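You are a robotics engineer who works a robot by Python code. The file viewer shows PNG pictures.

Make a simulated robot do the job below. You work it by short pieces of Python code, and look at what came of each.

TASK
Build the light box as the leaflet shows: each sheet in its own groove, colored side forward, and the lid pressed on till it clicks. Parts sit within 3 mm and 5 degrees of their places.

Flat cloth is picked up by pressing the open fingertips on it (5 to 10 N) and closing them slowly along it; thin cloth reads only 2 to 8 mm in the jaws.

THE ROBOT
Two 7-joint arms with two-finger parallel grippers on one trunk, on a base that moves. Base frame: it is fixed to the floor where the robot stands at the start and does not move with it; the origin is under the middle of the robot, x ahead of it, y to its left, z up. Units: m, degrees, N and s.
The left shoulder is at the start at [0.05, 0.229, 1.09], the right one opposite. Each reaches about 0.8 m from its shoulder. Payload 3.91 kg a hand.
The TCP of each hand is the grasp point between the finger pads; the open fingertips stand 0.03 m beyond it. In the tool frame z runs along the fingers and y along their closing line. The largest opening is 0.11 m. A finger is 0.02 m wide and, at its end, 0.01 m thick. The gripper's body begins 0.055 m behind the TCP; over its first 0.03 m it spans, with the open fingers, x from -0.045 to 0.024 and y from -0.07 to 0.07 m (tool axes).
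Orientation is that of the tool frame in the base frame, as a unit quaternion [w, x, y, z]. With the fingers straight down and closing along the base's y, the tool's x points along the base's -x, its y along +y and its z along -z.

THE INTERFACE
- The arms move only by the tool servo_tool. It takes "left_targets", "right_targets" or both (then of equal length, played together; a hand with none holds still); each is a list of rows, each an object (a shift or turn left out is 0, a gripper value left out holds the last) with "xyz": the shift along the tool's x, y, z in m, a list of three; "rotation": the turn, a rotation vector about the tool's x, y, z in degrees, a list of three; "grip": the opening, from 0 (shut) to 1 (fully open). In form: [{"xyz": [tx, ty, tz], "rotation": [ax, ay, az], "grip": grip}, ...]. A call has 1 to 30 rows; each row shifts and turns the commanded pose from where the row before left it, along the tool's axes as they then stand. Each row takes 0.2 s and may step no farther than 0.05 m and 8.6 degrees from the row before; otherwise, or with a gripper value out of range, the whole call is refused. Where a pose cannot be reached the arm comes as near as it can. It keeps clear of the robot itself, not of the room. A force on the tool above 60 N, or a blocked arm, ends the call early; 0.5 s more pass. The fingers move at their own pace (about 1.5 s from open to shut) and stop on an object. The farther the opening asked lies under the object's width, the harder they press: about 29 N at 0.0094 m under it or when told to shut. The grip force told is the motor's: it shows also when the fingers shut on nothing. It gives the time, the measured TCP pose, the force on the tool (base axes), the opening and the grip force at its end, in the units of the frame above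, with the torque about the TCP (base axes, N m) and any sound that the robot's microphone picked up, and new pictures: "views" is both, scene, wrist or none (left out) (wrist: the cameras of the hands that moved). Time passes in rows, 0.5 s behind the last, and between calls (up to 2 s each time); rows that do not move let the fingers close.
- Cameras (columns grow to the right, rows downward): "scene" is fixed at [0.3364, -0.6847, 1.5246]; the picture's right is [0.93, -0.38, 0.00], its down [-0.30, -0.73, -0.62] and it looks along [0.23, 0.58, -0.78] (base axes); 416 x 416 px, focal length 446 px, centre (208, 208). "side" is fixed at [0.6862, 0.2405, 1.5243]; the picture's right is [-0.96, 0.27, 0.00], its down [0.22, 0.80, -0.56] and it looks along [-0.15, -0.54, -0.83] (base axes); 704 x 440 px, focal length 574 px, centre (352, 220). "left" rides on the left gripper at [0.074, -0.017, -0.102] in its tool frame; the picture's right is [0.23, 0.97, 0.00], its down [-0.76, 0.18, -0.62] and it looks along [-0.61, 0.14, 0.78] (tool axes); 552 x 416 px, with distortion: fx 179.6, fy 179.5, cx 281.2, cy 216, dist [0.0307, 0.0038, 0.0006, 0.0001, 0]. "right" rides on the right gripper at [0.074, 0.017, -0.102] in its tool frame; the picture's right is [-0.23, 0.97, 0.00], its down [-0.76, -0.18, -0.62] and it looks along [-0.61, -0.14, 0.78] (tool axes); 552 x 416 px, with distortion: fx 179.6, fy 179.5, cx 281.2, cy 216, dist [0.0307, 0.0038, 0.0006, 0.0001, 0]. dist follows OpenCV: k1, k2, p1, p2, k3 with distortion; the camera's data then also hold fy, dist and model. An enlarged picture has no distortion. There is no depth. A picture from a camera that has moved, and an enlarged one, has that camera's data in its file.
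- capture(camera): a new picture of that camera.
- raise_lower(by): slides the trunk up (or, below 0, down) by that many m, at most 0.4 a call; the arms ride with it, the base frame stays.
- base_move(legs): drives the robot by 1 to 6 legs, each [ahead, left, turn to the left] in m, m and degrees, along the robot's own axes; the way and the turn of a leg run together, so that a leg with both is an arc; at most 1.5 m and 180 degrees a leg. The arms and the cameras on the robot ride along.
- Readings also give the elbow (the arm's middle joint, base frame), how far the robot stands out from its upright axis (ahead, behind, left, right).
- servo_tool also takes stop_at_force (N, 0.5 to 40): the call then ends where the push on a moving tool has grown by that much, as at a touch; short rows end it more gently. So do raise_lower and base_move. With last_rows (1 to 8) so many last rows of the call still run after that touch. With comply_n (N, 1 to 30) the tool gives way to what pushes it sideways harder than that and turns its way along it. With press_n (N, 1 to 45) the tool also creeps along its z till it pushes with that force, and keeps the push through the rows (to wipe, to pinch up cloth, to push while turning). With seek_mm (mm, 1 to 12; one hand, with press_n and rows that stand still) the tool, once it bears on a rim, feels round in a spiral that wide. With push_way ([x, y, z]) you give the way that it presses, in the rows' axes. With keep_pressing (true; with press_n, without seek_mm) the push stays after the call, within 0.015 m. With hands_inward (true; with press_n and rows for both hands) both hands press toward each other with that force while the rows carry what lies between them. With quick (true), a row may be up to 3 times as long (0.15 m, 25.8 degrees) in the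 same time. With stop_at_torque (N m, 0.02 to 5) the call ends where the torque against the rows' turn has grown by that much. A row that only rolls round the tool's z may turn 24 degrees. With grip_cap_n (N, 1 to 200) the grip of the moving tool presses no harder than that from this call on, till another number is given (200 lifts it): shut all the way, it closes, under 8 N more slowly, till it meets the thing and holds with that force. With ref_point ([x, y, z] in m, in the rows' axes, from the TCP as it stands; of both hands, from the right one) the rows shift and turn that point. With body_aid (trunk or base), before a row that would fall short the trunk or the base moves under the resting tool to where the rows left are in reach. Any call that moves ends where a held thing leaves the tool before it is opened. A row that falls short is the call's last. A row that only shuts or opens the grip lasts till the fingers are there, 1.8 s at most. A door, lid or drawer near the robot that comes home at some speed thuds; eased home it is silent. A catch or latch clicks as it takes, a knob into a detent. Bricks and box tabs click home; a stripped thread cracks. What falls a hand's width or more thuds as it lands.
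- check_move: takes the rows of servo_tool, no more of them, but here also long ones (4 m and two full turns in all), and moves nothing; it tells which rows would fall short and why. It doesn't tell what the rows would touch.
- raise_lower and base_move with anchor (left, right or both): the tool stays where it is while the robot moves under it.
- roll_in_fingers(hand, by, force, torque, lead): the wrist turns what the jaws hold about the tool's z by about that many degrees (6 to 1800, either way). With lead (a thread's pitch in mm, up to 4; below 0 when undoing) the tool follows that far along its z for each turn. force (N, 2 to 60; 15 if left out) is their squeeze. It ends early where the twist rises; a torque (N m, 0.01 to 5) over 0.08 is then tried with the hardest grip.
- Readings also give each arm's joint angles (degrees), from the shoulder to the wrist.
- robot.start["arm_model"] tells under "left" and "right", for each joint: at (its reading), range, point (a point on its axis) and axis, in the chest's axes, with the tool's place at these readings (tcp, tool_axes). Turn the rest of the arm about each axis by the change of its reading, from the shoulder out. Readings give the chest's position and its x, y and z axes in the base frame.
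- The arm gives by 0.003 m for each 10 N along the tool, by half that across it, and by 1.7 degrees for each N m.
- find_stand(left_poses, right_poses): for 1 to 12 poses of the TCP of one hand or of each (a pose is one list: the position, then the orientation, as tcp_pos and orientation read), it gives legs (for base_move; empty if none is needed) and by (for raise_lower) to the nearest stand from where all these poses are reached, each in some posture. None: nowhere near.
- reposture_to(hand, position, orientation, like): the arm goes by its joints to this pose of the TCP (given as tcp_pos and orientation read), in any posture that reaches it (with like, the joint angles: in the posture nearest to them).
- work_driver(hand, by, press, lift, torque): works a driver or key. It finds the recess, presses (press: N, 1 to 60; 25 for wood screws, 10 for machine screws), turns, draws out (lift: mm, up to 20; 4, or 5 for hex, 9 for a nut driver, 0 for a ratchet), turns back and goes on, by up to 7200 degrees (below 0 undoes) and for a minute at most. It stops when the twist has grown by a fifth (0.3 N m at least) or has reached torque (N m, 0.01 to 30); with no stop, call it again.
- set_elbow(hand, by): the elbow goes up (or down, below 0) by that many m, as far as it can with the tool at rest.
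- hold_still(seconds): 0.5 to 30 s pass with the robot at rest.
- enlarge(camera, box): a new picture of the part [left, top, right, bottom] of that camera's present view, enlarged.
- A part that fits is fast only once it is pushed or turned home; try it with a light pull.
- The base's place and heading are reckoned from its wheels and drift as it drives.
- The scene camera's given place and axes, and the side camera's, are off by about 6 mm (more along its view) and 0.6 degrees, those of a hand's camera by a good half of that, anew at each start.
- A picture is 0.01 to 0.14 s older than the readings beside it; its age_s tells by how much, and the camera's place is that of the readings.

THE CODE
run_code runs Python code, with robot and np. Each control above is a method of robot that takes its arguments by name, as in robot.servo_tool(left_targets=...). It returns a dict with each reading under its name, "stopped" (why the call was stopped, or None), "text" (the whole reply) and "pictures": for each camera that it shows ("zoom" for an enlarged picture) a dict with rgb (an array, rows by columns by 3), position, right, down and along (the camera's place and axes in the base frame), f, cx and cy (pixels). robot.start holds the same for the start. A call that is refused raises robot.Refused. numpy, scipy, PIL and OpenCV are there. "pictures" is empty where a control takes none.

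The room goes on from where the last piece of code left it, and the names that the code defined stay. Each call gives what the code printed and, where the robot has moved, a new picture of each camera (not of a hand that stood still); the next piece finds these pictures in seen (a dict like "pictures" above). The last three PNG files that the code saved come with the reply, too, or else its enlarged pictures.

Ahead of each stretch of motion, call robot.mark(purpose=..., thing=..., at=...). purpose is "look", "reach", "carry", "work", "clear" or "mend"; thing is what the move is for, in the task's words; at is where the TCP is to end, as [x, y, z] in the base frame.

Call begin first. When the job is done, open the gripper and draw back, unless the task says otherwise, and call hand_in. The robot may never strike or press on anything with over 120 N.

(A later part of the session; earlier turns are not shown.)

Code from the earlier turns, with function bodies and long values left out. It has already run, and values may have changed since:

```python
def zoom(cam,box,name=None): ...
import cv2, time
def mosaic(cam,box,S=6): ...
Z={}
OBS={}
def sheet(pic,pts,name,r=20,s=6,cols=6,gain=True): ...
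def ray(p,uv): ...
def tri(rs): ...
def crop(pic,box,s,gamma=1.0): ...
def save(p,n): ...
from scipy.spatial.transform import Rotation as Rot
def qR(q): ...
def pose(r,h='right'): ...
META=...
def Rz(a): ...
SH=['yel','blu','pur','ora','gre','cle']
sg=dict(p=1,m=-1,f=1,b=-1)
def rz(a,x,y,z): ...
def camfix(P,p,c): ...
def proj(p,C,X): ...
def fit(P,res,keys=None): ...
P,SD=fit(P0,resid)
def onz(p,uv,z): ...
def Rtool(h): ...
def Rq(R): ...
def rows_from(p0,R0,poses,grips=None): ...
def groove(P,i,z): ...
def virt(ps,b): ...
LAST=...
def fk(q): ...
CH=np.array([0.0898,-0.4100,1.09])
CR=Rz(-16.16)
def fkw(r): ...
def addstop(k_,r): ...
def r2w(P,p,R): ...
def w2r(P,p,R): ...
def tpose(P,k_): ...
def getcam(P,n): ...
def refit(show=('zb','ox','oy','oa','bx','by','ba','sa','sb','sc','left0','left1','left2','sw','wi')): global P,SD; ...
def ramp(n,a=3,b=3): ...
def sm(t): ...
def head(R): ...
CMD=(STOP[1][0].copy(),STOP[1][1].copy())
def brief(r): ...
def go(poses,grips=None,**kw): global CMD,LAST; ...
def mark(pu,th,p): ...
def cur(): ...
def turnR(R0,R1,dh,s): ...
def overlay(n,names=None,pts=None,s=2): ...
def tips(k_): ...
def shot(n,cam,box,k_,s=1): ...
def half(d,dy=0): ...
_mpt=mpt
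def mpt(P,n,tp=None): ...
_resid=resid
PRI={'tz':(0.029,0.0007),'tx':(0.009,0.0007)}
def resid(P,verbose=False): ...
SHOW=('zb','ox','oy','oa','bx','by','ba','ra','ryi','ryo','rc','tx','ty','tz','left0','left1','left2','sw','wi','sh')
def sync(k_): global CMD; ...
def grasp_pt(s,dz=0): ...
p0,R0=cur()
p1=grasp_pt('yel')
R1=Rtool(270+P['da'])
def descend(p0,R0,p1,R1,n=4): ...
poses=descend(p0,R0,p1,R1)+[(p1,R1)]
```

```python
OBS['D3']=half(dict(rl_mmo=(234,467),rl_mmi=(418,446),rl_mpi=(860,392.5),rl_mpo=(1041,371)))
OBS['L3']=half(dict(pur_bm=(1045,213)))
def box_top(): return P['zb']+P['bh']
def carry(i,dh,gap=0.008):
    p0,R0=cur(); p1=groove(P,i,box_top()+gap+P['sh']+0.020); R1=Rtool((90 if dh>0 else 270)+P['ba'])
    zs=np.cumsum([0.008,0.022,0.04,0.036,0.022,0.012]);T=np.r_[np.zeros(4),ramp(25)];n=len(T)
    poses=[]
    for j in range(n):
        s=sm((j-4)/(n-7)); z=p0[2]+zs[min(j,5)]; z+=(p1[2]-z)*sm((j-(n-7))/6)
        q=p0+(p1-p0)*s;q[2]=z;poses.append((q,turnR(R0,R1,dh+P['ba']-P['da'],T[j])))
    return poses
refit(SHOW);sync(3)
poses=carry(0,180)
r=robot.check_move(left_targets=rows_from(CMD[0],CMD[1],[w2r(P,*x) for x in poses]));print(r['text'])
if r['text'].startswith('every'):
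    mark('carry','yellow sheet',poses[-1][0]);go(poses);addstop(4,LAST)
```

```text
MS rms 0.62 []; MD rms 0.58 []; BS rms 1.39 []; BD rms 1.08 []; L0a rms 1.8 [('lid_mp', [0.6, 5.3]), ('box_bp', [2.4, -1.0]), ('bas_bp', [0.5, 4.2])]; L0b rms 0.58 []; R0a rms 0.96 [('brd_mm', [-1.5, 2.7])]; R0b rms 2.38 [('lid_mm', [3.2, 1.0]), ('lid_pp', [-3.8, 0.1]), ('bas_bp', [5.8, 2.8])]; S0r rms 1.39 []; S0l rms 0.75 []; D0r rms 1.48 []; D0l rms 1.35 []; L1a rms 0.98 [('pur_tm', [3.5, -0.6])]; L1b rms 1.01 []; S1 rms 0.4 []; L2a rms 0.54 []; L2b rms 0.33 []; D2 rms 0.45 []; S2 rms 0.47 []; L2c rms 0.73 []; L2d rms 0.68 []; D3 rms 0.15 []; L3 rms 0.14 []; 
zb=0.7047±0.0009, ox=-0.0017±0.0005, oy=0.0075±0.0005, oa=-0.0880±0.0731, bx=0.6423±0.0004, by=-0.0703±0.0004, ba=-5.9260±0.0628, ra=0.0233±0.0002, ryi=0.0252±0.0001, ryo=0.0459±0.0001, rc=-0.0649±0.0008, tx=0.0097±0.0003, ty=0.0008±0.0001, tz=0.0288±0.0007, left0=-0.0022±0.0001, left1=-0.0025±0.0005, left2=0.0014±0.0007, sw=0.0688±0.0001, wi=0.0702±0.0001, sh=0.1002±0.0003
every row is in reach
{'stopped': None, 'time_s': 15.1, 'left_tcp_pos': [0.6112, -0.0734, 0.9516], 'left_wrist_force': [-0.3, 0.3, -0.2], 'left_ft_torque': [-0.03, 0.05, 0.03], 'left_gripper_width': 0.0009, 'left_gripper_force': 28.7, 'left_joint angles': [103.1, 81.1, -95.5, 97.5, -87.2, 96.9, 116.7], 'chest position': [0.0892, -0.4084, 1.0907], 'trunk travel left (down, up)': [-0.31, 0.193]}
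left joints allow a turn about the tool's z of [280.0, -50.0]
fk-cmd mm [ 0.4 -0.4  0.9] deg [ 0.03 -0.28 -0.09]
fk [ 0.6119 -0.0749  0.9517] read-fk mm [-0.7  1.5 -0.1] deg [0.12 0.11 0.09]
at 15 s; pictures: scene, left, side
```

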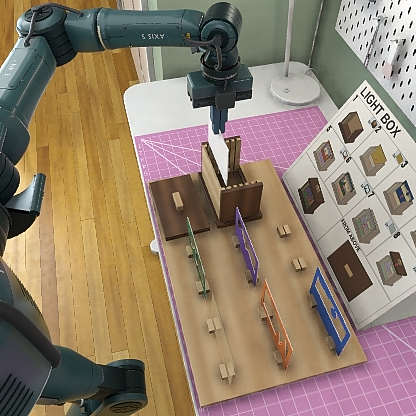

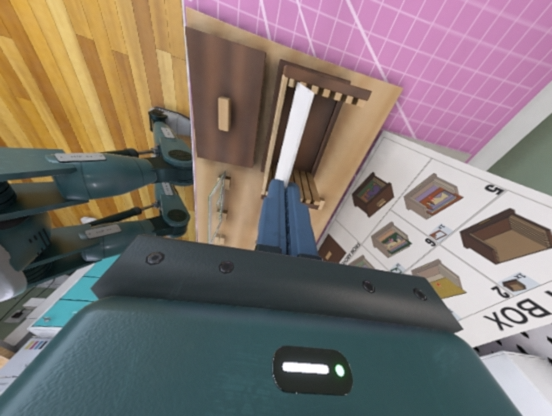

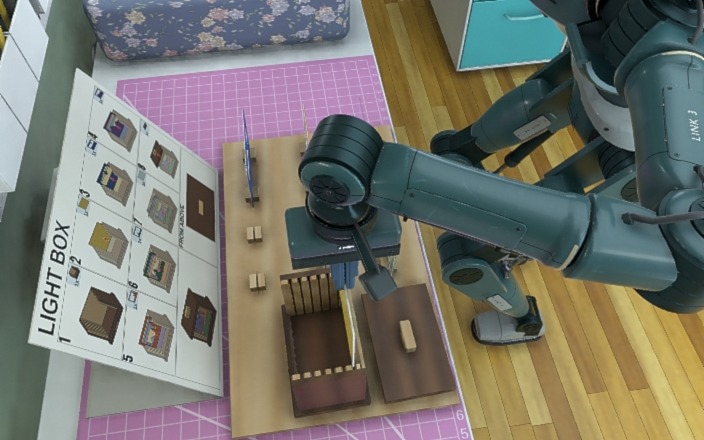

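```python
def held_init(s):
    P.update({f'h{s}{i}':v for i,v in enumerate([0,0,0.02,0,0,0.])})
    PRI.update({f'h{s}0':(0,0.002),f'h{s}1':(0,0.0005),f'h{s}2':(0.02,0.002),f'h{s}3':(0,0.02),f'h{s}4':(0,0.02),f'h{s}5':(0,0.01)})
held_init('yel')
HN=lambda s:[f'h{s}_{a}' for a in('tp','tm','bp','bm')]
RL=[f'rl_{a}{b}{c}' for a in 'pm' for b in 'pm' for c in 'io']
RIB=[f'rib_{i}{a}{b}' for i in range(7) for a in 'ab' for b in 'pm']
shot('L4','left',[275,55,367,124],4);shot('L4b','left',[245,150,337,219],4);shot('D4','side',[290,310,407,383],4);shot('D4b','side',[285,235,402,308],4);shot('S4','scene',[185,130,254,199],4);shot('S4b','scene',[185,80,254,149],4)
save(np.vstack([overlay('L4',HN('yel')+RIB),overlay('L4b',RIB)]),'a.png');save(np.vstack([overlay('D4',HN('yel')),overlay('D4b',RL[:4])]),'b.png');save(np.hstack([overlay('S4',HN('yel')),overlay('S4b',RL[4:])]),'c.png')
print(Z['L4']['rgb'].shape,Z['D4']['rgb'].shape)
```

```text
(417, 552, 3) (440, 704, 3)
at 15 s; pictures: a.png, b.png, c.png
```

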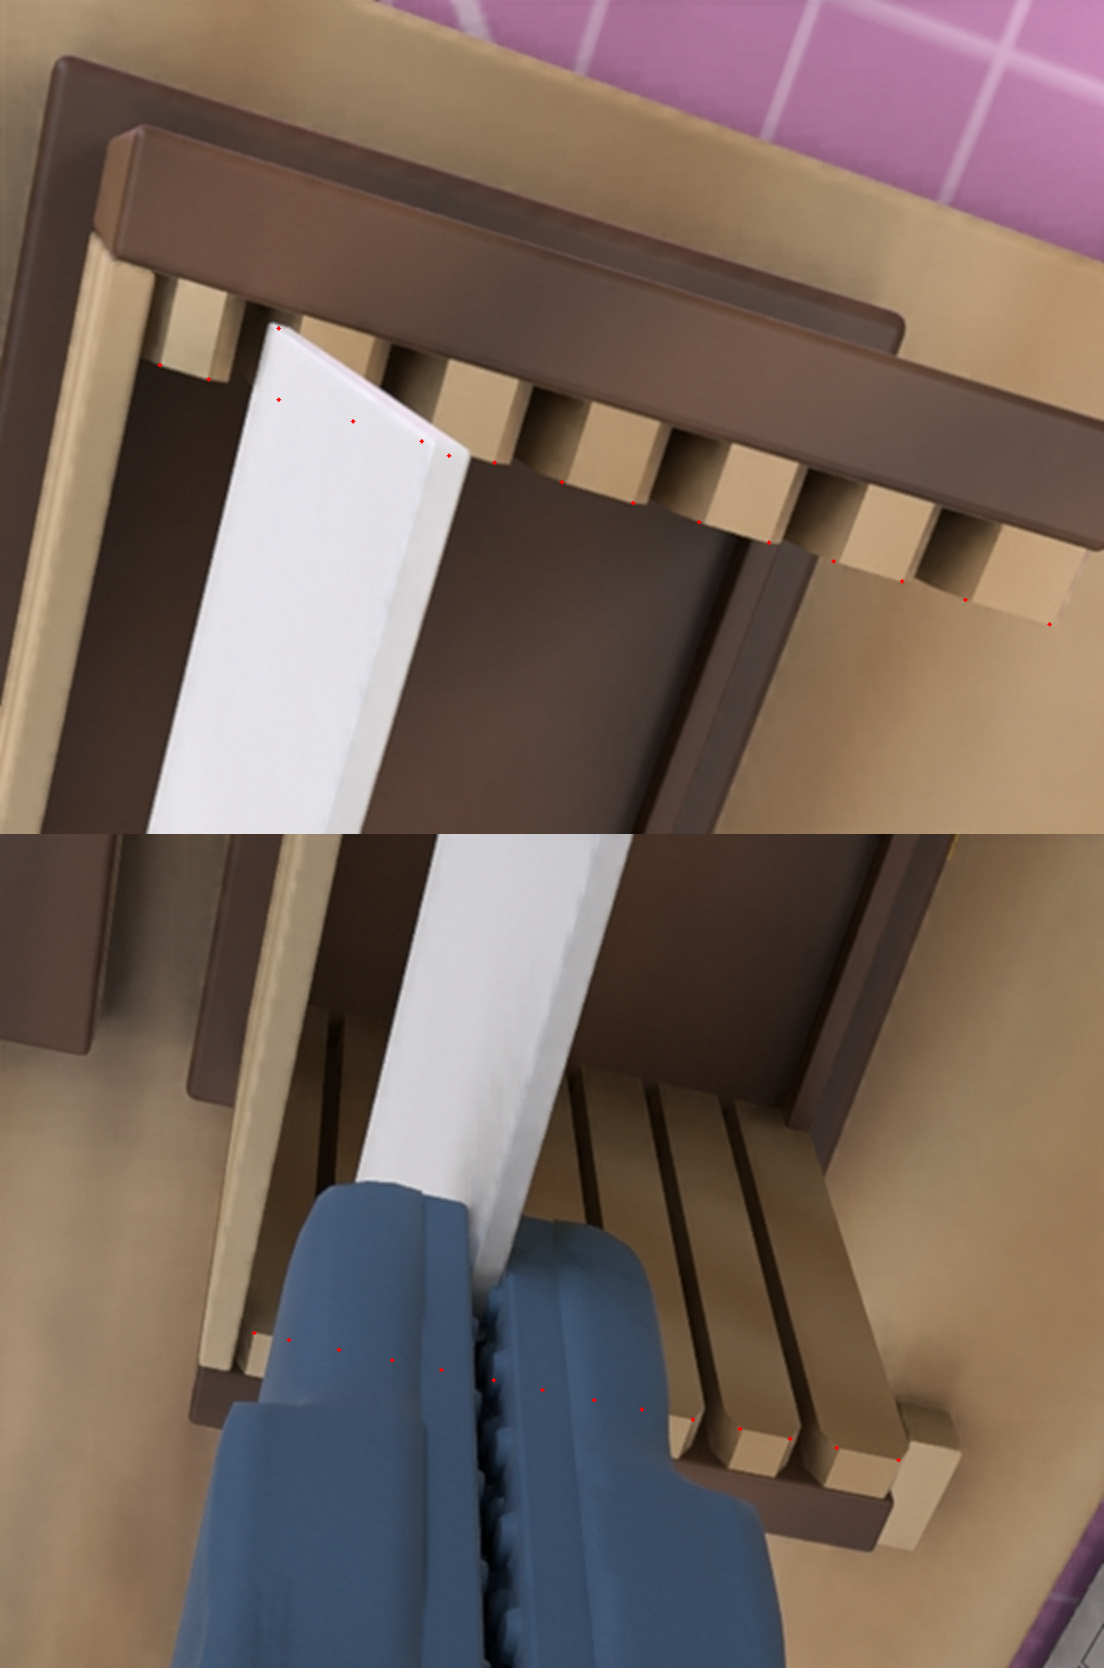

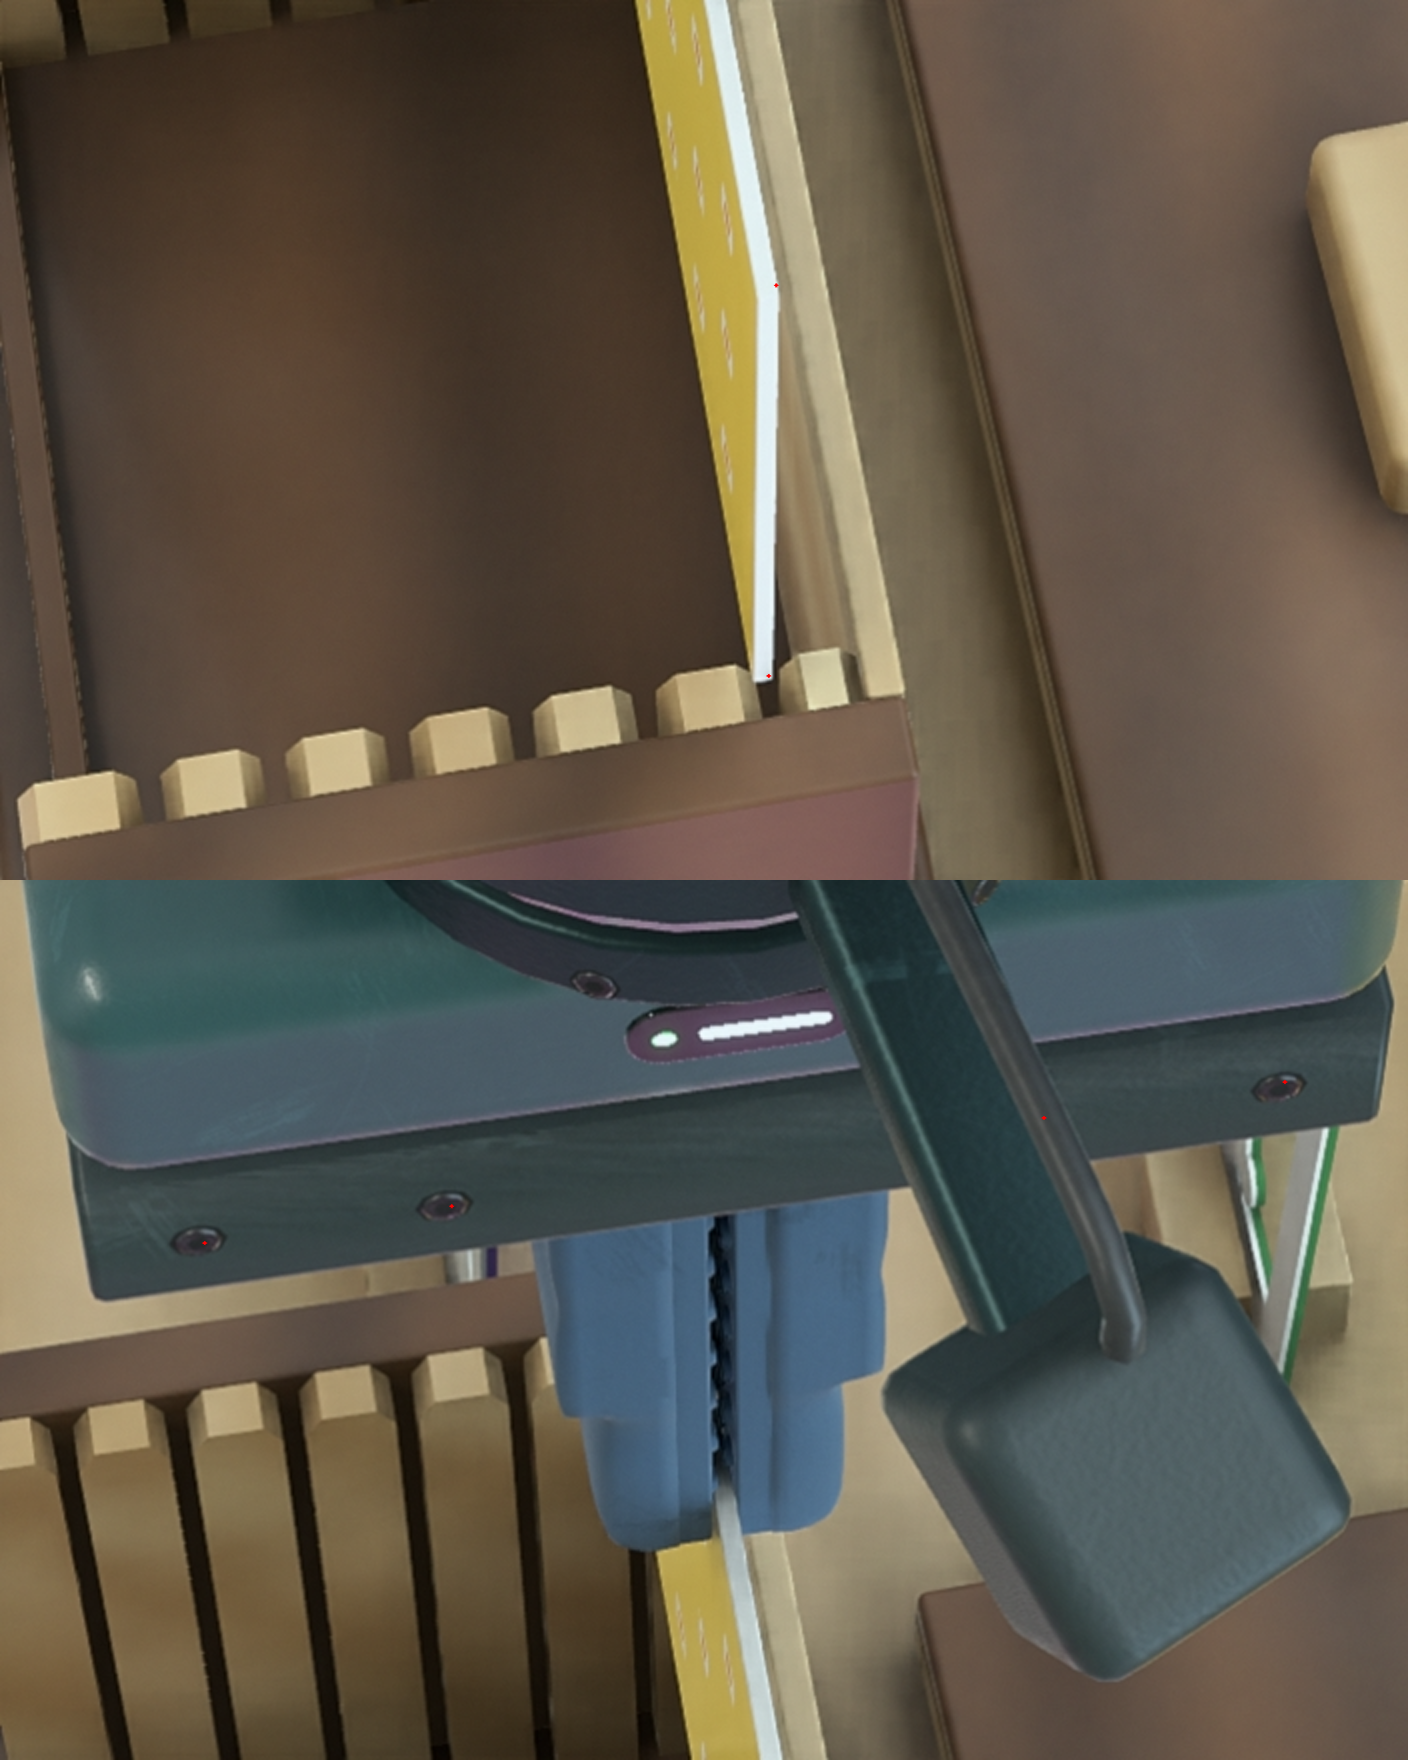

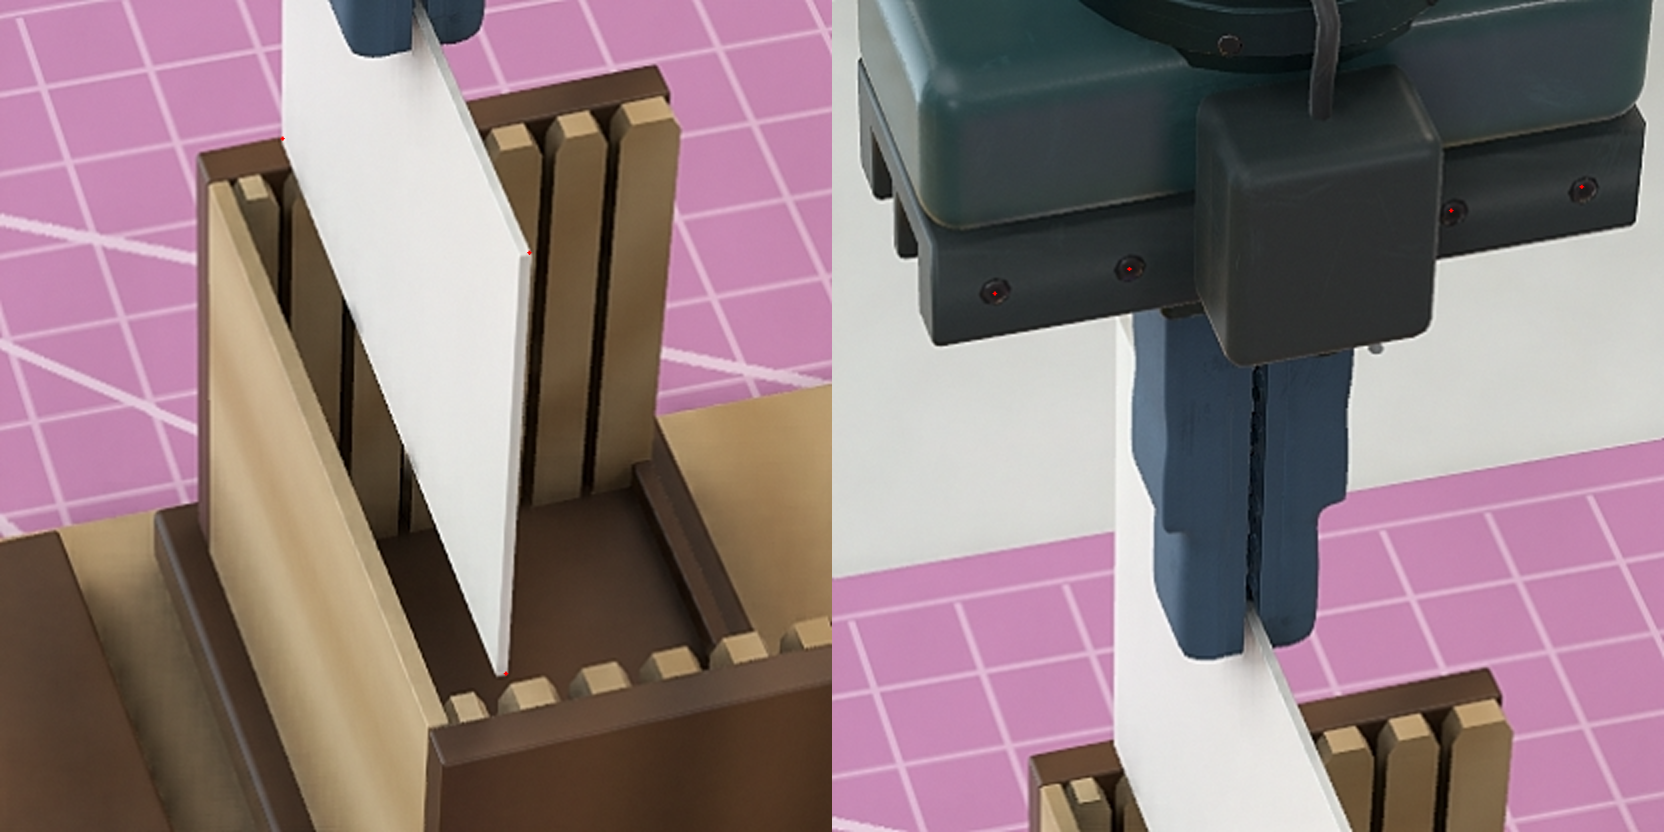

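```python
def half(d,dy=0,dx=0): return {a:((u-dx)/2,(v-dy)/2) for a,(u,v) in d.items()}
OBS['L4']=half(dict(hyel_bp=(279,324),hyel_tp=(453,448),rib_0ap=(159,365),rib_0bp=(207,379),rib_2bp=(493,462),rib_3ap=(561,482),rib_3bp=(632,502),rib_4ap=(698,521),rib_4bp=(769,542),rib_5ap=(834,561),rib_5bp=(902,580),rib_6ap=(967,599),rib_6bp=(1051,624),box_bp=(143,123),win_bp=(113,258),bas_bp=(61,55),bas_fp=(909,315)))
OBS['L4b']=half(dict(rib_0am=(253,1333),rib_4bm=(692,1420),rib_5am=(741,1429),rib_5bm=(790,1439),rib_6am=(838,1449),rib_6bm=(899,1461),bak_om=(199,1364),bak_im=(231,1370)),834)
OBS['D4']=half(dict(hyel_bp=(763,682),hyel_tp=(768,293)))
OBS['D4b']=half(dict(rl_ppo=(198,1243),rl_ppi=(445,1207),rl_pmo=(1278,1088)),880)
OBS['S4']=half(dict(hyel_bm=(502,675),hyel_tm=(526,256)))
OBS['S4b']=half(dict(rl_mmo=(995,291),rl_mmi=(1130,268),rl_mpi=(1453,213),rl_mpo=(1584,190)),0,832)
refit(SHOW+tuple(f'hyel{i}' for i in range(6)))
def inbox(X,i): return (Rz(-P['ba'])@(X-groove(P,i,box_top())))*1000
def report(s,k_):
    i=SH.index(s);tp=tpose(P,k_)
    for a in HN(s): print(a,inbox(mpt(P,a,tp),i).round(2))
    print('tcp',inbox(tp[0],i).round(2),'e',[round(float(P[f'e{k_}_{j}'])*1000,2) for j in range(6)])
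report('yel',4)
```

```text
MS rms 0.63 []; MD rms 0.53 []; BS rms 1.45 []; BD rms 1.14 []; L0a rms 1.88 [('lid_mp', [0.7, 5.5]), ('box_bp', [2.5, -0.7]), ('bas_bp', [0.7, 4.6])]; L0b rms 0.59 []; R0a rms 0.97 [('brd_mm', [-1.5, 2.8])]; R0b rms 2.42 [('lid_mm', [3.2, 1.0]), ('lid_pp', [-3.8, 0.0]), ('bas_bp', [5.9, 3.0])]; S0r rms 1.68 []; S0l rms 0.65 []; D0r rms 1.81 []; D0l rms 1.45 []; L1a rms 0.97 [('pur_tm', [3.5, -0.6])]; L1b rms 0.99 []; S1 rms 0.43 []; L2a rms 0.52 []; L2b rms 0.33 []; D2 rms 0.43 []; S2 rms 0.52 []; L2c rms 0.53 []; L2d rms 0.55 []; D3 rms 0.16 []; L3 rms 0.17 []; L4 rms 0.81 [('box_bp', [-3.1, 1.1])]; L4b rms 0.34 []; D4 rms 0.86 []; D4b rms 0.9 []; S4 rms 0.4 []; S4b rms 0.75 []; 
zb=0.7047±0.0008, ox=-0.0015±0.0004, oy=0.0075±0.0004, oa=-0.1284±0.0628, bx=0.6425±0.0003, by=-0.0703±0.0003, ba=-5.9170±0.0614, ra=0.0233±0.0002, ryi=0.0252±0.0001, ryo=0.0459±0.0001, rc=-0.0650±0.0008, tx=0.0097±0.0003, ty=0.0008±0.0001, tz=0.0287±0.0007, left0=-0.0022±0.0001, left1=-0.0025±0.0005, left2=0.0013±0.0006, sw=0.0688±0.0001, wi=0.0702±0.0001, sh=0.1003±0.0002, hyel0=0.0003±0.0001, hyel1=-0.0001±0.0002, hyel2=0.0207±0.0008, hyel3=0.0008±0.0018, hyel4=-0.0003±0.0014, hyel5=0.0046±0.0020
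hyel_tp [  0.98  69.08 108.34]
hyel_tm [ -0.03 -68.62 108.18]
hyel_bp [ 1.18 69.19  8.08]
hyel_bm [  0.18 -68.51   7.92]
tcp [  0.55  -0.09 128.95] e [0.01, 0.02, -0.08, -0.13, 1.37, -0.65]
at 15 s; pictures: none, as the robot has not moved
```

```python
def aligned(s,ztcp):
    i=SH.index(s);a='h'+s;p0,R0=cur()
    Rs=Rtool((90 if R0[1,0]>0 else 270)+P['ba'])
    R1=Rs@Rot.from_rotvec([P[a+'3'],P[a+'4'],P[a+'5']]).as_matrix().T
    p1=groove(P,i,0)-R1@np.array([P[a+'0'],P[a+'1'],P[a+'2']]);p1[2]=box_top()+ztcp
    return p1,R1
def insert(s,zend):
    z0=cur()[0][2]-box_top()
    return [aligned(s,z) for z in [z0-0.003,z0-0.007,z0-0.011,z0-0.015]+list(np.linspace(z0-0.015,zend,18)[1:])]
sync(4);poses=insert('yel',0.0312)
mark('carry','yellow sheet',poses[-1][0]);go(poses,stop_at_force=4);addstop(5,LAST)
shot('L5','left',[250,45,410,205],5);shot('D5','side',[280,310,397,383],5);shot('S5','scene',[185,130,254,199],5)
save(overlay('L5',HN('yel')+RIB),'a.png');save(overlay('D5',HN('yel')),'b.png');save(overlay('S5',HN('yel')),'c.png');report('yel',5)
```

```text
{'stopped': None, 'time_s': 19.9, 'left_tcp_pos': [0.6106, -0.0748, 0.8532], 'left_wrist_force': [0.6, -0.2, -0.2], 'left_ft_torque': [-0.02, -0.05, -0.09], 'left_gripper_width': 0.0009, 'left_gripper_force': 28.9, 'left_joint angles': [91.7, 80.8, -101.0, 97.5, -91.1, 81.0, 117.3], 'chest position': [0.0894, -0.4089, 1.0949], 'trunk travel left (down, up)': [-0.31, 0.193]}
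left joints allow a turn about the tool's z of [290.0, -50.0]
fk-cmd mm [-0.3 -0.8 -4.3] deg [ 0.25  0.2  -0.12]
fk [ 0.611  -0.0755  0.8496] read-fk mm [-0.4  0.7  3.6] deg [-0.1   0.   -0.04]
hyel_tp [-0.22 68.24  7.21]
hyel_tm [ -0.53 -69.46   6.72]
hyel_bp [ -0.61  68.59 -93.05]
hyel_bm [ -0.92 -69.1  -93.54]
Traceback (most recent call last):
  File "code23", line 14, in <module>
    save(overlay('L5',HN('yel')+RIB),'a.png');save(overlay('D5',HN('yel')),'b.png');save(overlay('S5',HN('yel')),'c.png');report('yel',5)
                                                                                                                          ~~~~~~^^^^^^^^^
  File "code22", line 14, in report
    print('tcp',inbox(tp[0],i).round(2),'e',[round(float(P[f'e{k_}_{j}'])*1000,2) for j in range(6)])
                                                         ~^^^^^^^^^^^^^^
KeyError: 'e5_0'
at 20 s; pictures: scene, left, side, a.png, b.png, c.png
```

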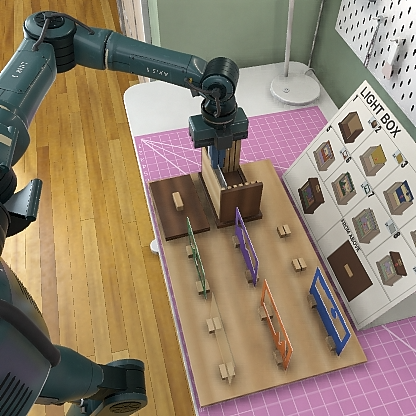

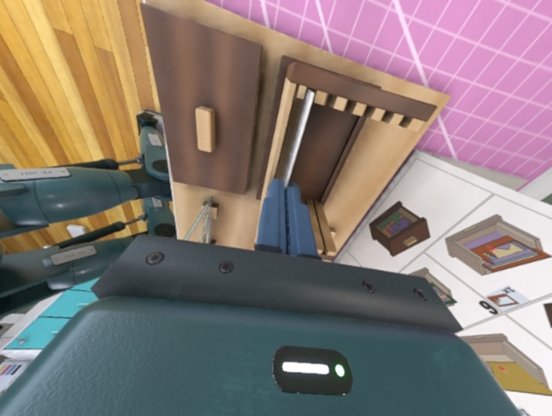

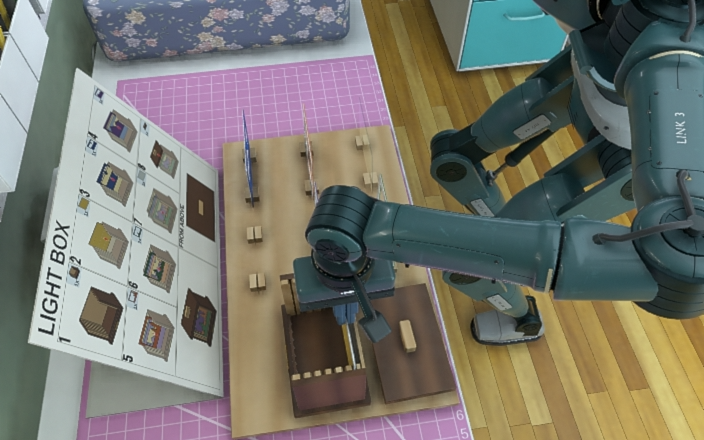

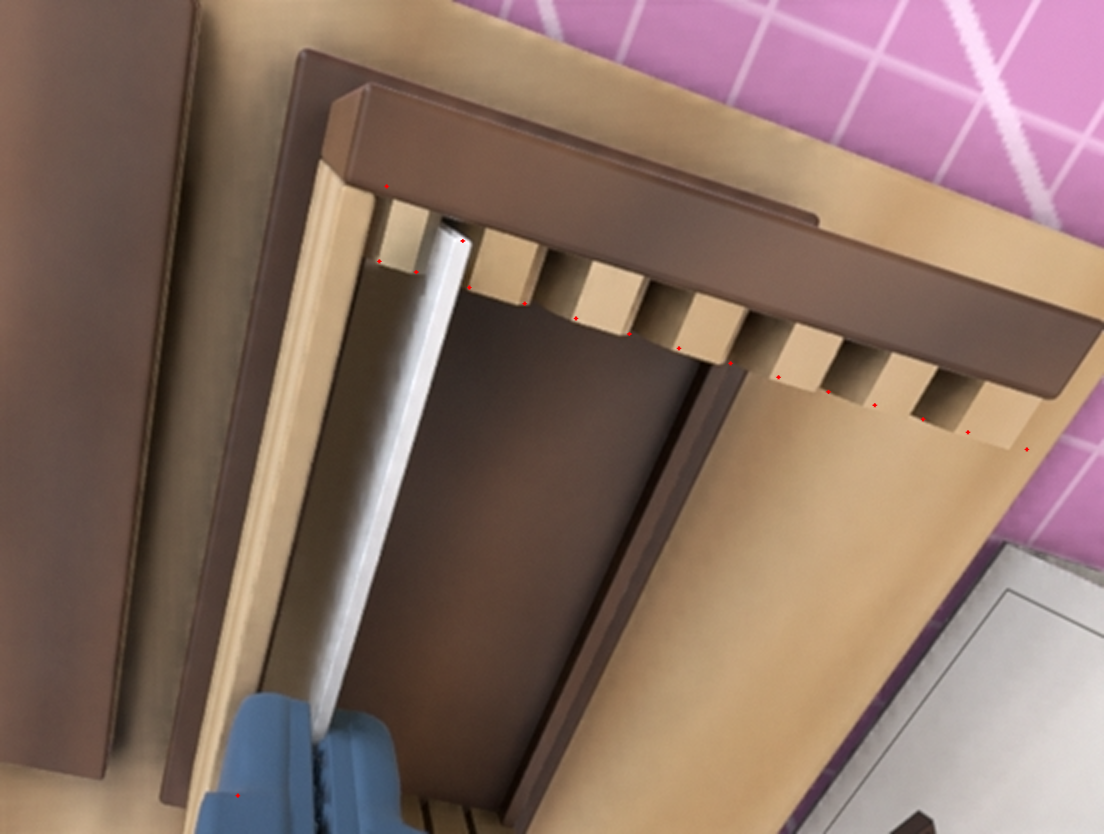

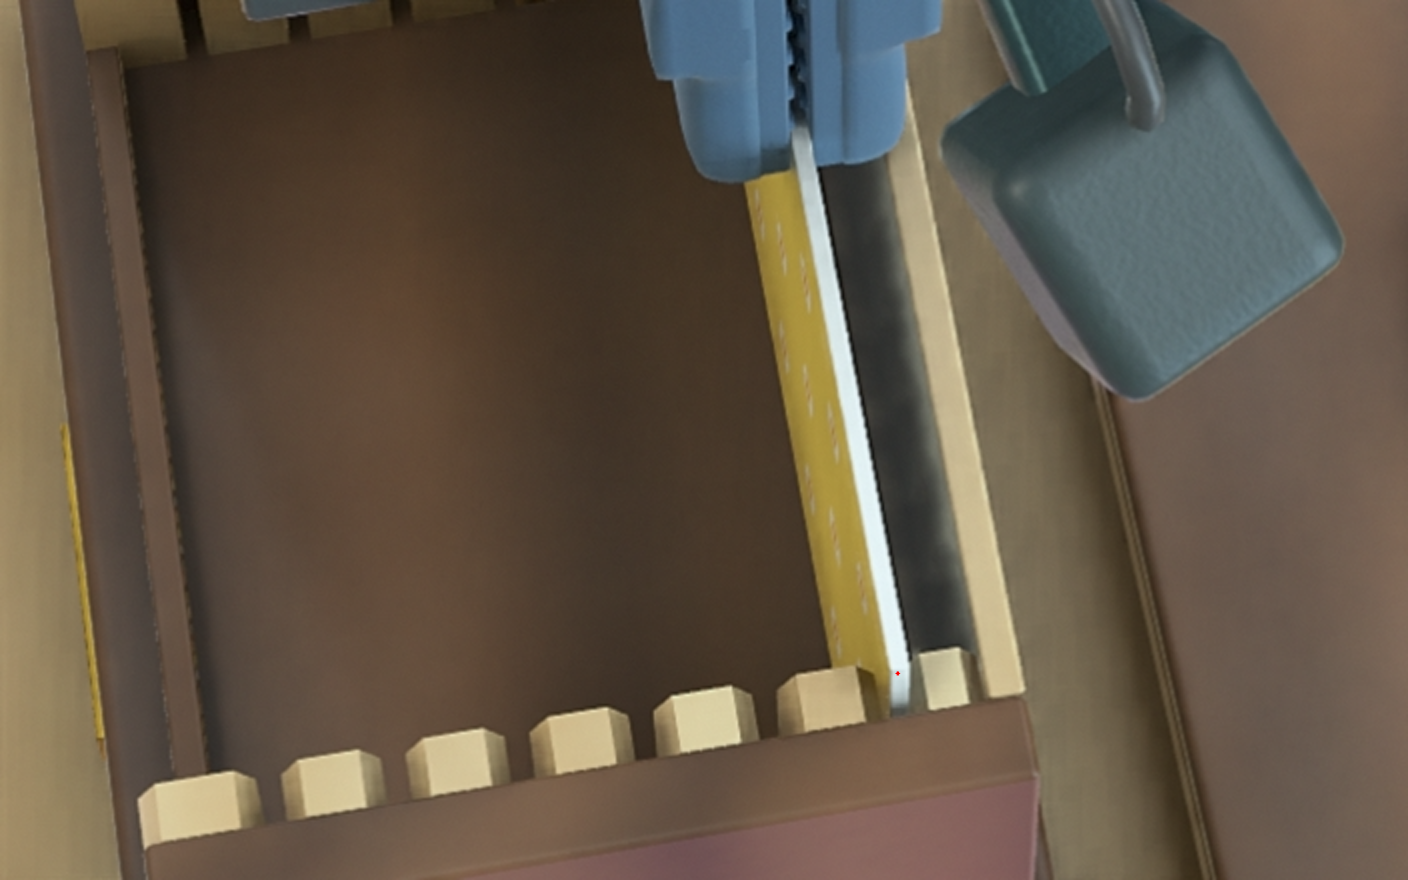

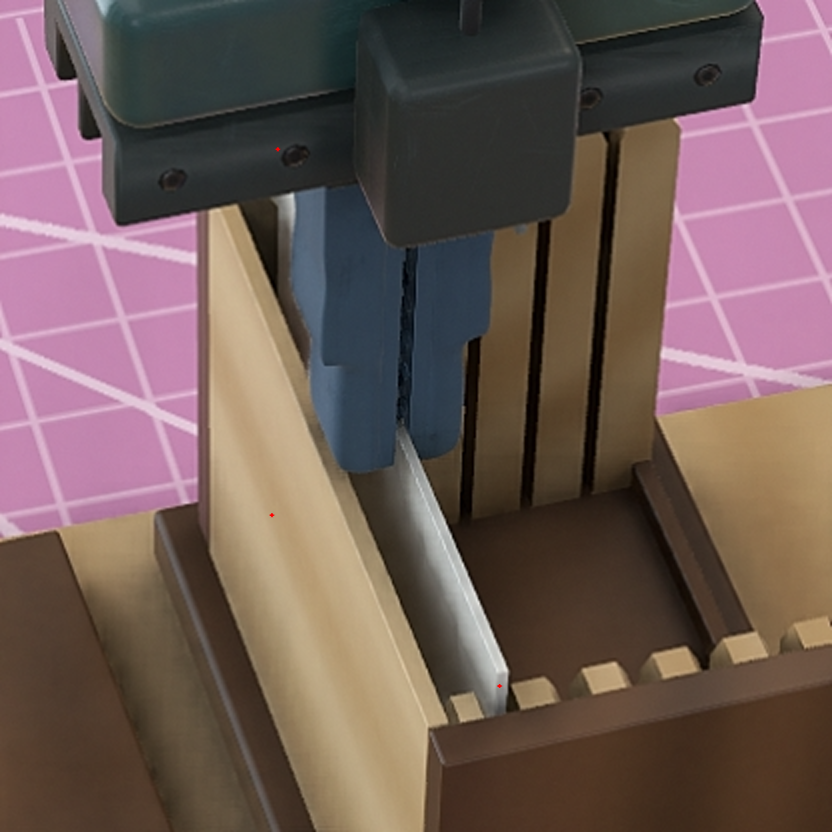

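```python
def fkw(r):
    p,R=fk(r['left_joint angles']); return np.array([CH[0],CH[1],r['chest position'][2]-0.0007])+CR@p,CR@R
addstop(5,LAST)
OBS['S5']=half(dict(rl_mmo=(173,180),rl_mmi=(295,156),rl_mpi=(589,98),rl_mpo=(708,75),hyel_tm=(502,672)))
OBS['L5']=half(dict(rib_0ap=(379,259),rib_0bp=(416,270),rib_1bp=(523,302),rib_2ap=(572,315),rib_2bp=(623,331),rib_3ap=(671,345),rib_3bp=(722,361),rib_6ap=(952,430),rib_6bp=(1009,447)))
refit(SHOW);report('yel',5);sync(5)
mark('clear','yellow sheet',cur()[0]);go([cur()],[0.2])
def seated(i): return {f's{i}{a}':groove(P,i,P['zb']+P['fl']+P['sh'])+rz(P['ba'],0,a,0) for a in (-0.06,-0.04,-0.02,0.02,0.04,0.06,0.0688)}
addstop(6,LAST)
shot('D6','side',[280,310,397,383],6);shot('S6','scene',[185,130,254,199],6);shot('L6','left',[250,45,410,205],6)
save(overlay('D6',[],seated(0)),'b.png');save(overlay('S6',[],seated(0)),'c.png');save(overlay('L6',RIB,seated(0)),'a.png')
```

```text
fk [ 0.611  -0.0755  0.8538] read-fk mm [-0.4  0.7 -0.6] deg [-0.1   0.   -0.04]
MS rms 0.62 []; MD rms 0.52 []; BS rms 1.45 []; BD rms 1.15 []; L0a rms 1.89 [('lid_mp', [0.7, 5.5]), ('brd_mp', [0.4, 2.2]), ('box_bp', [2.5, -0.7]), ('bas_bp', [0.6, 4.6])]; L0b rms 0.6 []; R0a rms 0.97 [('brd_mm', [-1.6, 2.8])]; R0b rms 2.42 [('lid_mm', [3.2, 1.0]), ('lid_pp', [-3.8, 0.0]), ('bas_bp', [6.0, 3.0])]; S0r rms 1.75 []; S0l rms 0.66 []; D0r rms 1.84 []; D0l rms 1.51 []; L1a rms 0.97 [('pur_tm', [3.5, -0.6])]; L1b rms 0.99 []; S1 rms 0.42 []; L2a rms 0.52 []; L2b rms 0.32 []; D2 rms 0.42 []; S2 rms 0.52 []; L2c rms 0.45 []; L2d rms 0.54 []; D3 rms 0.16 []; L3 rms 0.22 []; L4 rms 0.81 [('box_bp', [-3.1, 1.2])]; L4b rms 0.35 []; D4 rms 0.89 []; D4b rms 0.85 []; S4 rms 0.43 []; S4b rms 0.75 []; S5 rms 0.31 []; L5 rms 0.5 []; 
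zb=0.7047±0.0008, ox=-0.0014±0.0004, oy=0.0075±0.0004, oa=-0.1027±0.0615, bx=0.6425±0.0003, by=-0.0703±0.0003, ba=-5.9189±0.0612, ra=0.0233±0.0002, ryi=0.0252±0.0001, ryo=0.0459±0.0001, rc=-0.0650±0.0008, tx=0.0097±0.0003, ty=0.0008±0.0001, tz=0.0287±0.0007, left0=-0.0022±0.0001, left1=-0.0025±0.0005, left2=0.0013±0.0006, sw=0.0689±0.0001, wi=0.0702±0.0001, sh=0.1003±0.0002
hyel_tp [-0.47 68.35 10.63]
hyel_tm [ -0.34 -69.36  10.11]
hyel_bp [ -0.94  68.73 -89.63]
hyel_bm [ -0.8  -68.98 -90.15]
tcp [-0.2  -0.91 31.04] e [0.05, 0.06, 0.01, 0.32, 0.53, 2.14]
{'stopped': None, 'time_s': 20.7, 'left_tcp_pos': [0.6106, -0.0747, 0.8531], 'left_wrist_force': [0.2, 0.8, -0.7], 'left_ft_torque': [-0.04, -0.01, 0.01], 'left_gripper_width': 0.0217, 'left_gripper_force': 0.1, 'left_joint angles': [91.7, 80.8, -101.0, 97.4, -91.1, 81.0, 117.3], 'chest position': [0.0893, -0.4089, 1.0949], 'trunk travel left (down, up)': [-0.31, 0.193]}
left_mean force [0.19, 0.32, 0.18]
right_mean force [-0.21, -0.07, 0.06]
left joints allow a turn about the tool's z of [290.0, -50.0]
fk-cmd mm [0.3 0.3 0.1] deg [ 0.02 -0.04 -0.01]
fk [ 0.6113 -0.075   0.8538] read-fk mm [-0.7  0.3 -0.7] deg [-0.11  0.01 -0.05]
at 21 s; pictures: scene, left, side, b.png, c.png, a.png
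```

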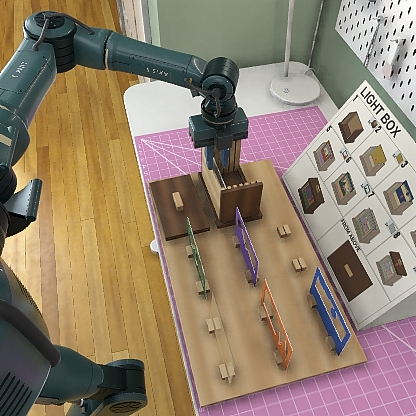

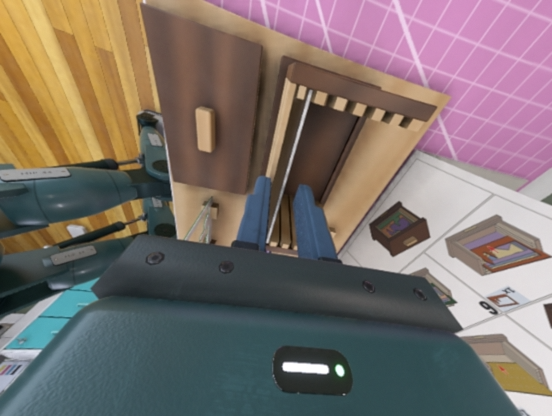

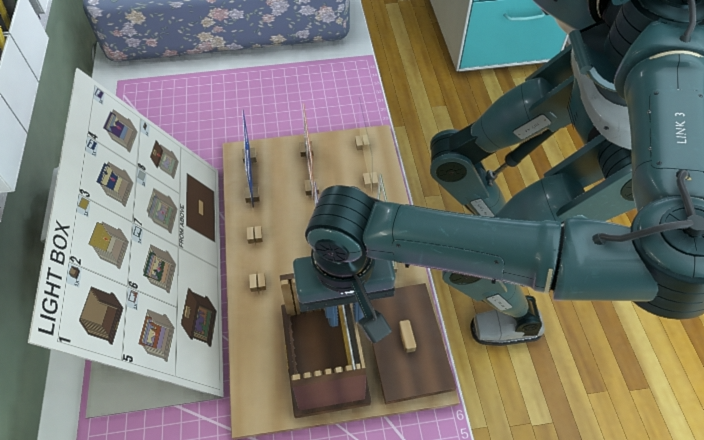

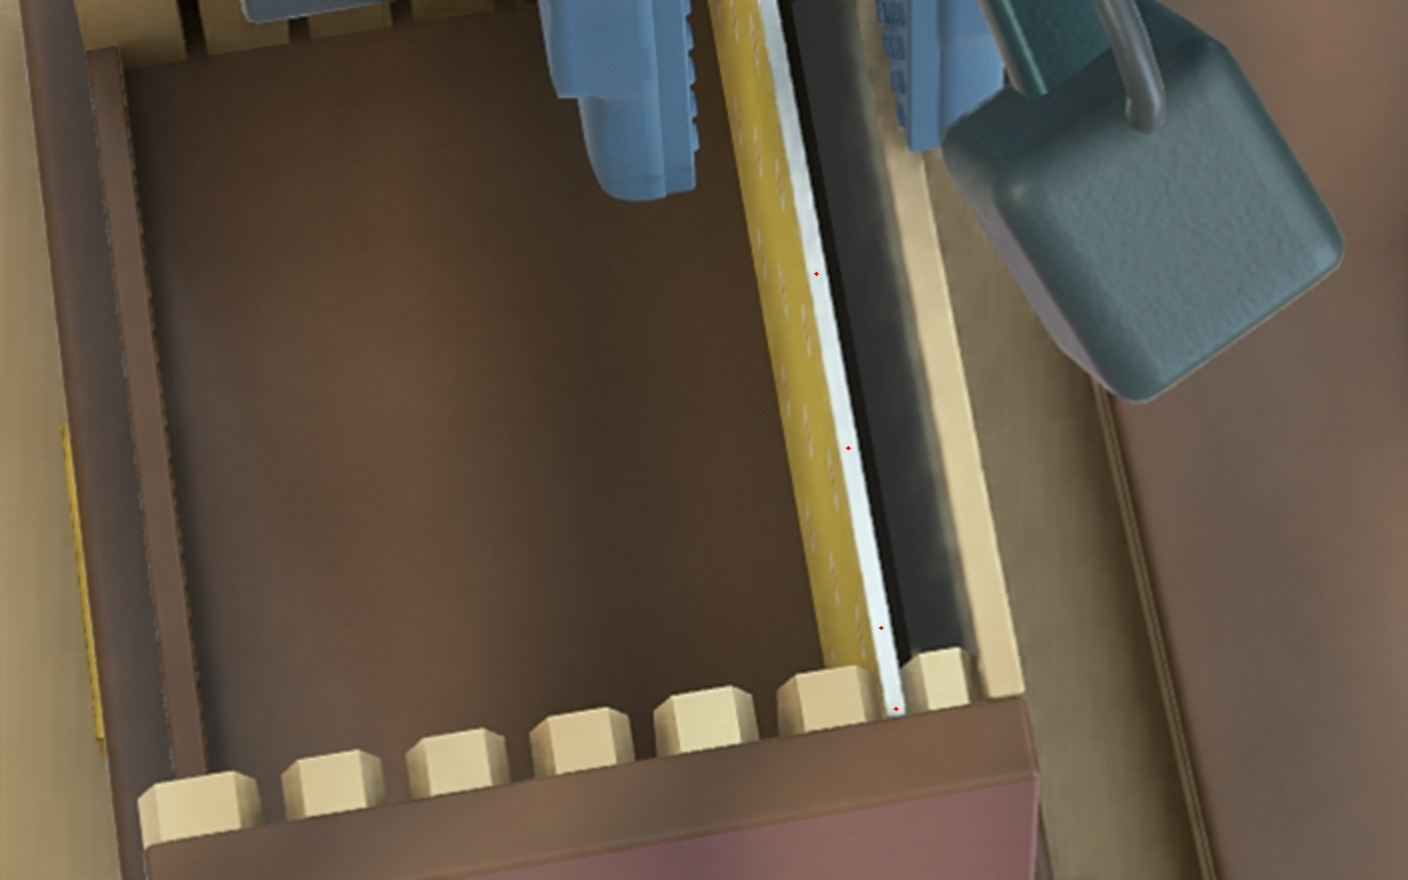

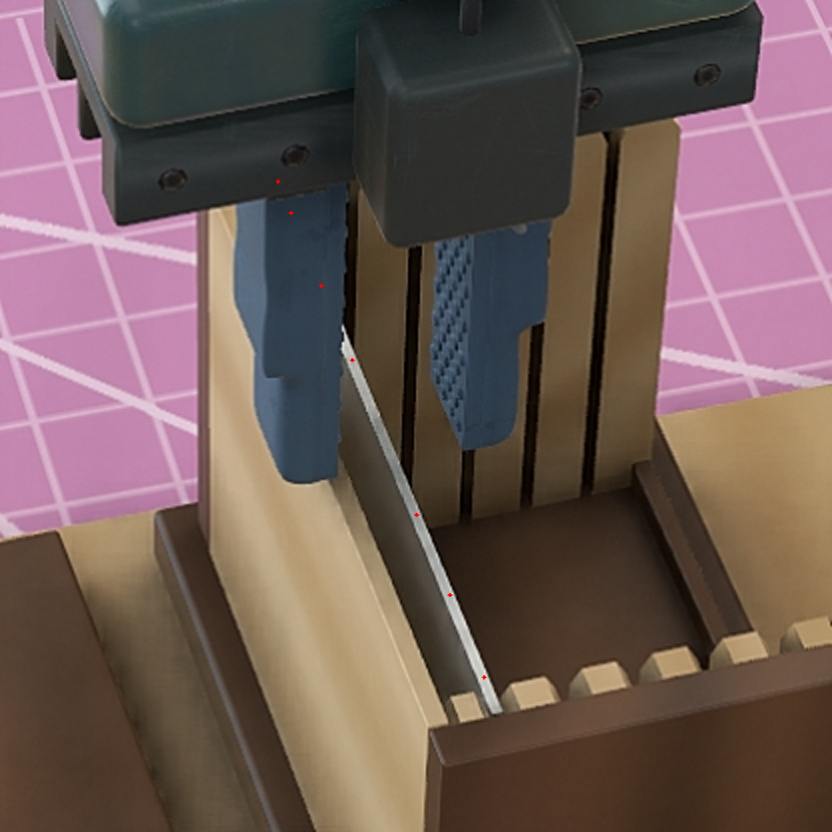

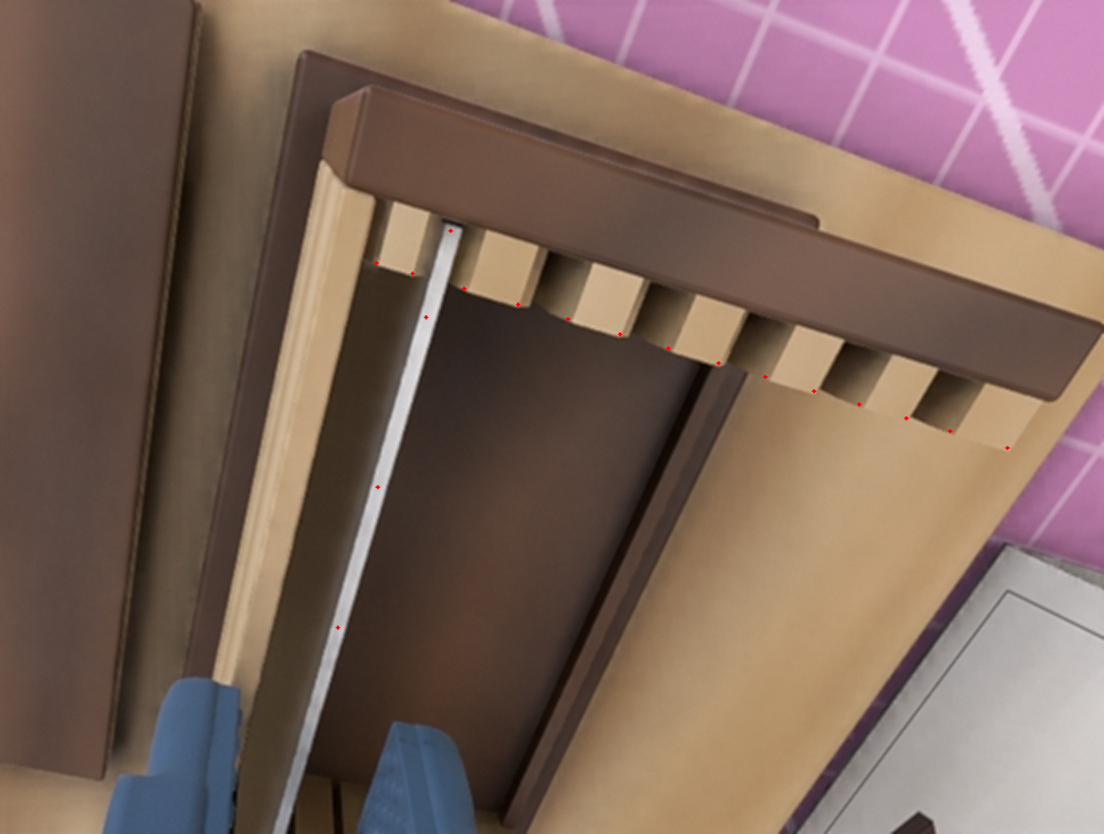

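```python
def arc(p0,R0,p1,R1,zt,dh=0,n=None):
    dist=np.linalg.norm((p1-p0)[:2]); m=n or int(np.ceil(dist/0.042))+3
    T=np.r_[0,ramp(m),1,1];N=len(T);poses=[]
    for j in range(N):
        q=p0+(p1-p0)*T[j]; z=p0[2]+(zt-p0[2])*[0.4,0.8,1][min(j,2)]
        z+=(p1[2]-z)*sm((j-(N-7))/6); q[2]=z; poses.append((q,turnR(R0,R1,dh,T[j])))
    return poses
NAME=dict(yel='yellow sheet',blu='blue sheet',pur='purple sheet',ora='orange sheet',gre='green sheet',cle='clear sheet')
def okmove(poses):
    r=robot.check_move(left_targets=rows_from(CMD[0],CMD[1],[w2r(P,*x) for x in poses]));print(r['text']);return r['text'].startswith('every')
def fetch(s,k_):
    p0,R0=cur();p1=grasp_pt(s);R1=Rtool((90 if R0[1,0]>0 else 270)+P['da'])
    poses=arc(p0,R0,p1,R1,0.882)+[(p1,R1)]
    if not okmove(poses): return
    mark('reach',NAME[s],p1);go(poses,[None]*2+[0.2]+[None]*(len(poses)-4)+[0]);addstop(k_,LAST)
    shot('Lg','left',[240,75,380,215],k_);save(overlay('Lg',[s+'_'+a for a in('tm','bm','tp','bp')],s=1),'a.png')
fetch('blu',7)
```

```text
every row is in reach
{'stopped': None, 'time_s': 24.5, 'left_tcp_pos': [0.6878, -0.4364, 0.8265], 'left_wrist_force': [0.4, 0.2, 0.0], 'left_ft_torque': [0.01, 0.04, 0.0], 'left_gripper_width': 0.0011, 'left_gripper_force': 28.9, 'left_joint angles': [88.2, 20.5, -101.7, 61.9, -85.9, 77.9, 140.4], 'chest position': [0.0894, -0.4091, 1.0899], 'trunk travel left (down, up)': [-0.31, 0.193]}
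left joints allow a turn about the tool's z of [310.0, -30.0]
fk-cmd mm [1.2 0.5 1.7] deg [-0.23 -0.46  0.3 ]
fk [ 0.6891 -0.4374  0.8267] read-fk mm [-1.3  1.  -0.2] deg [-0.04  0.07 -0.11]
at 25 s; pictures: scene, left, side, a.png
```

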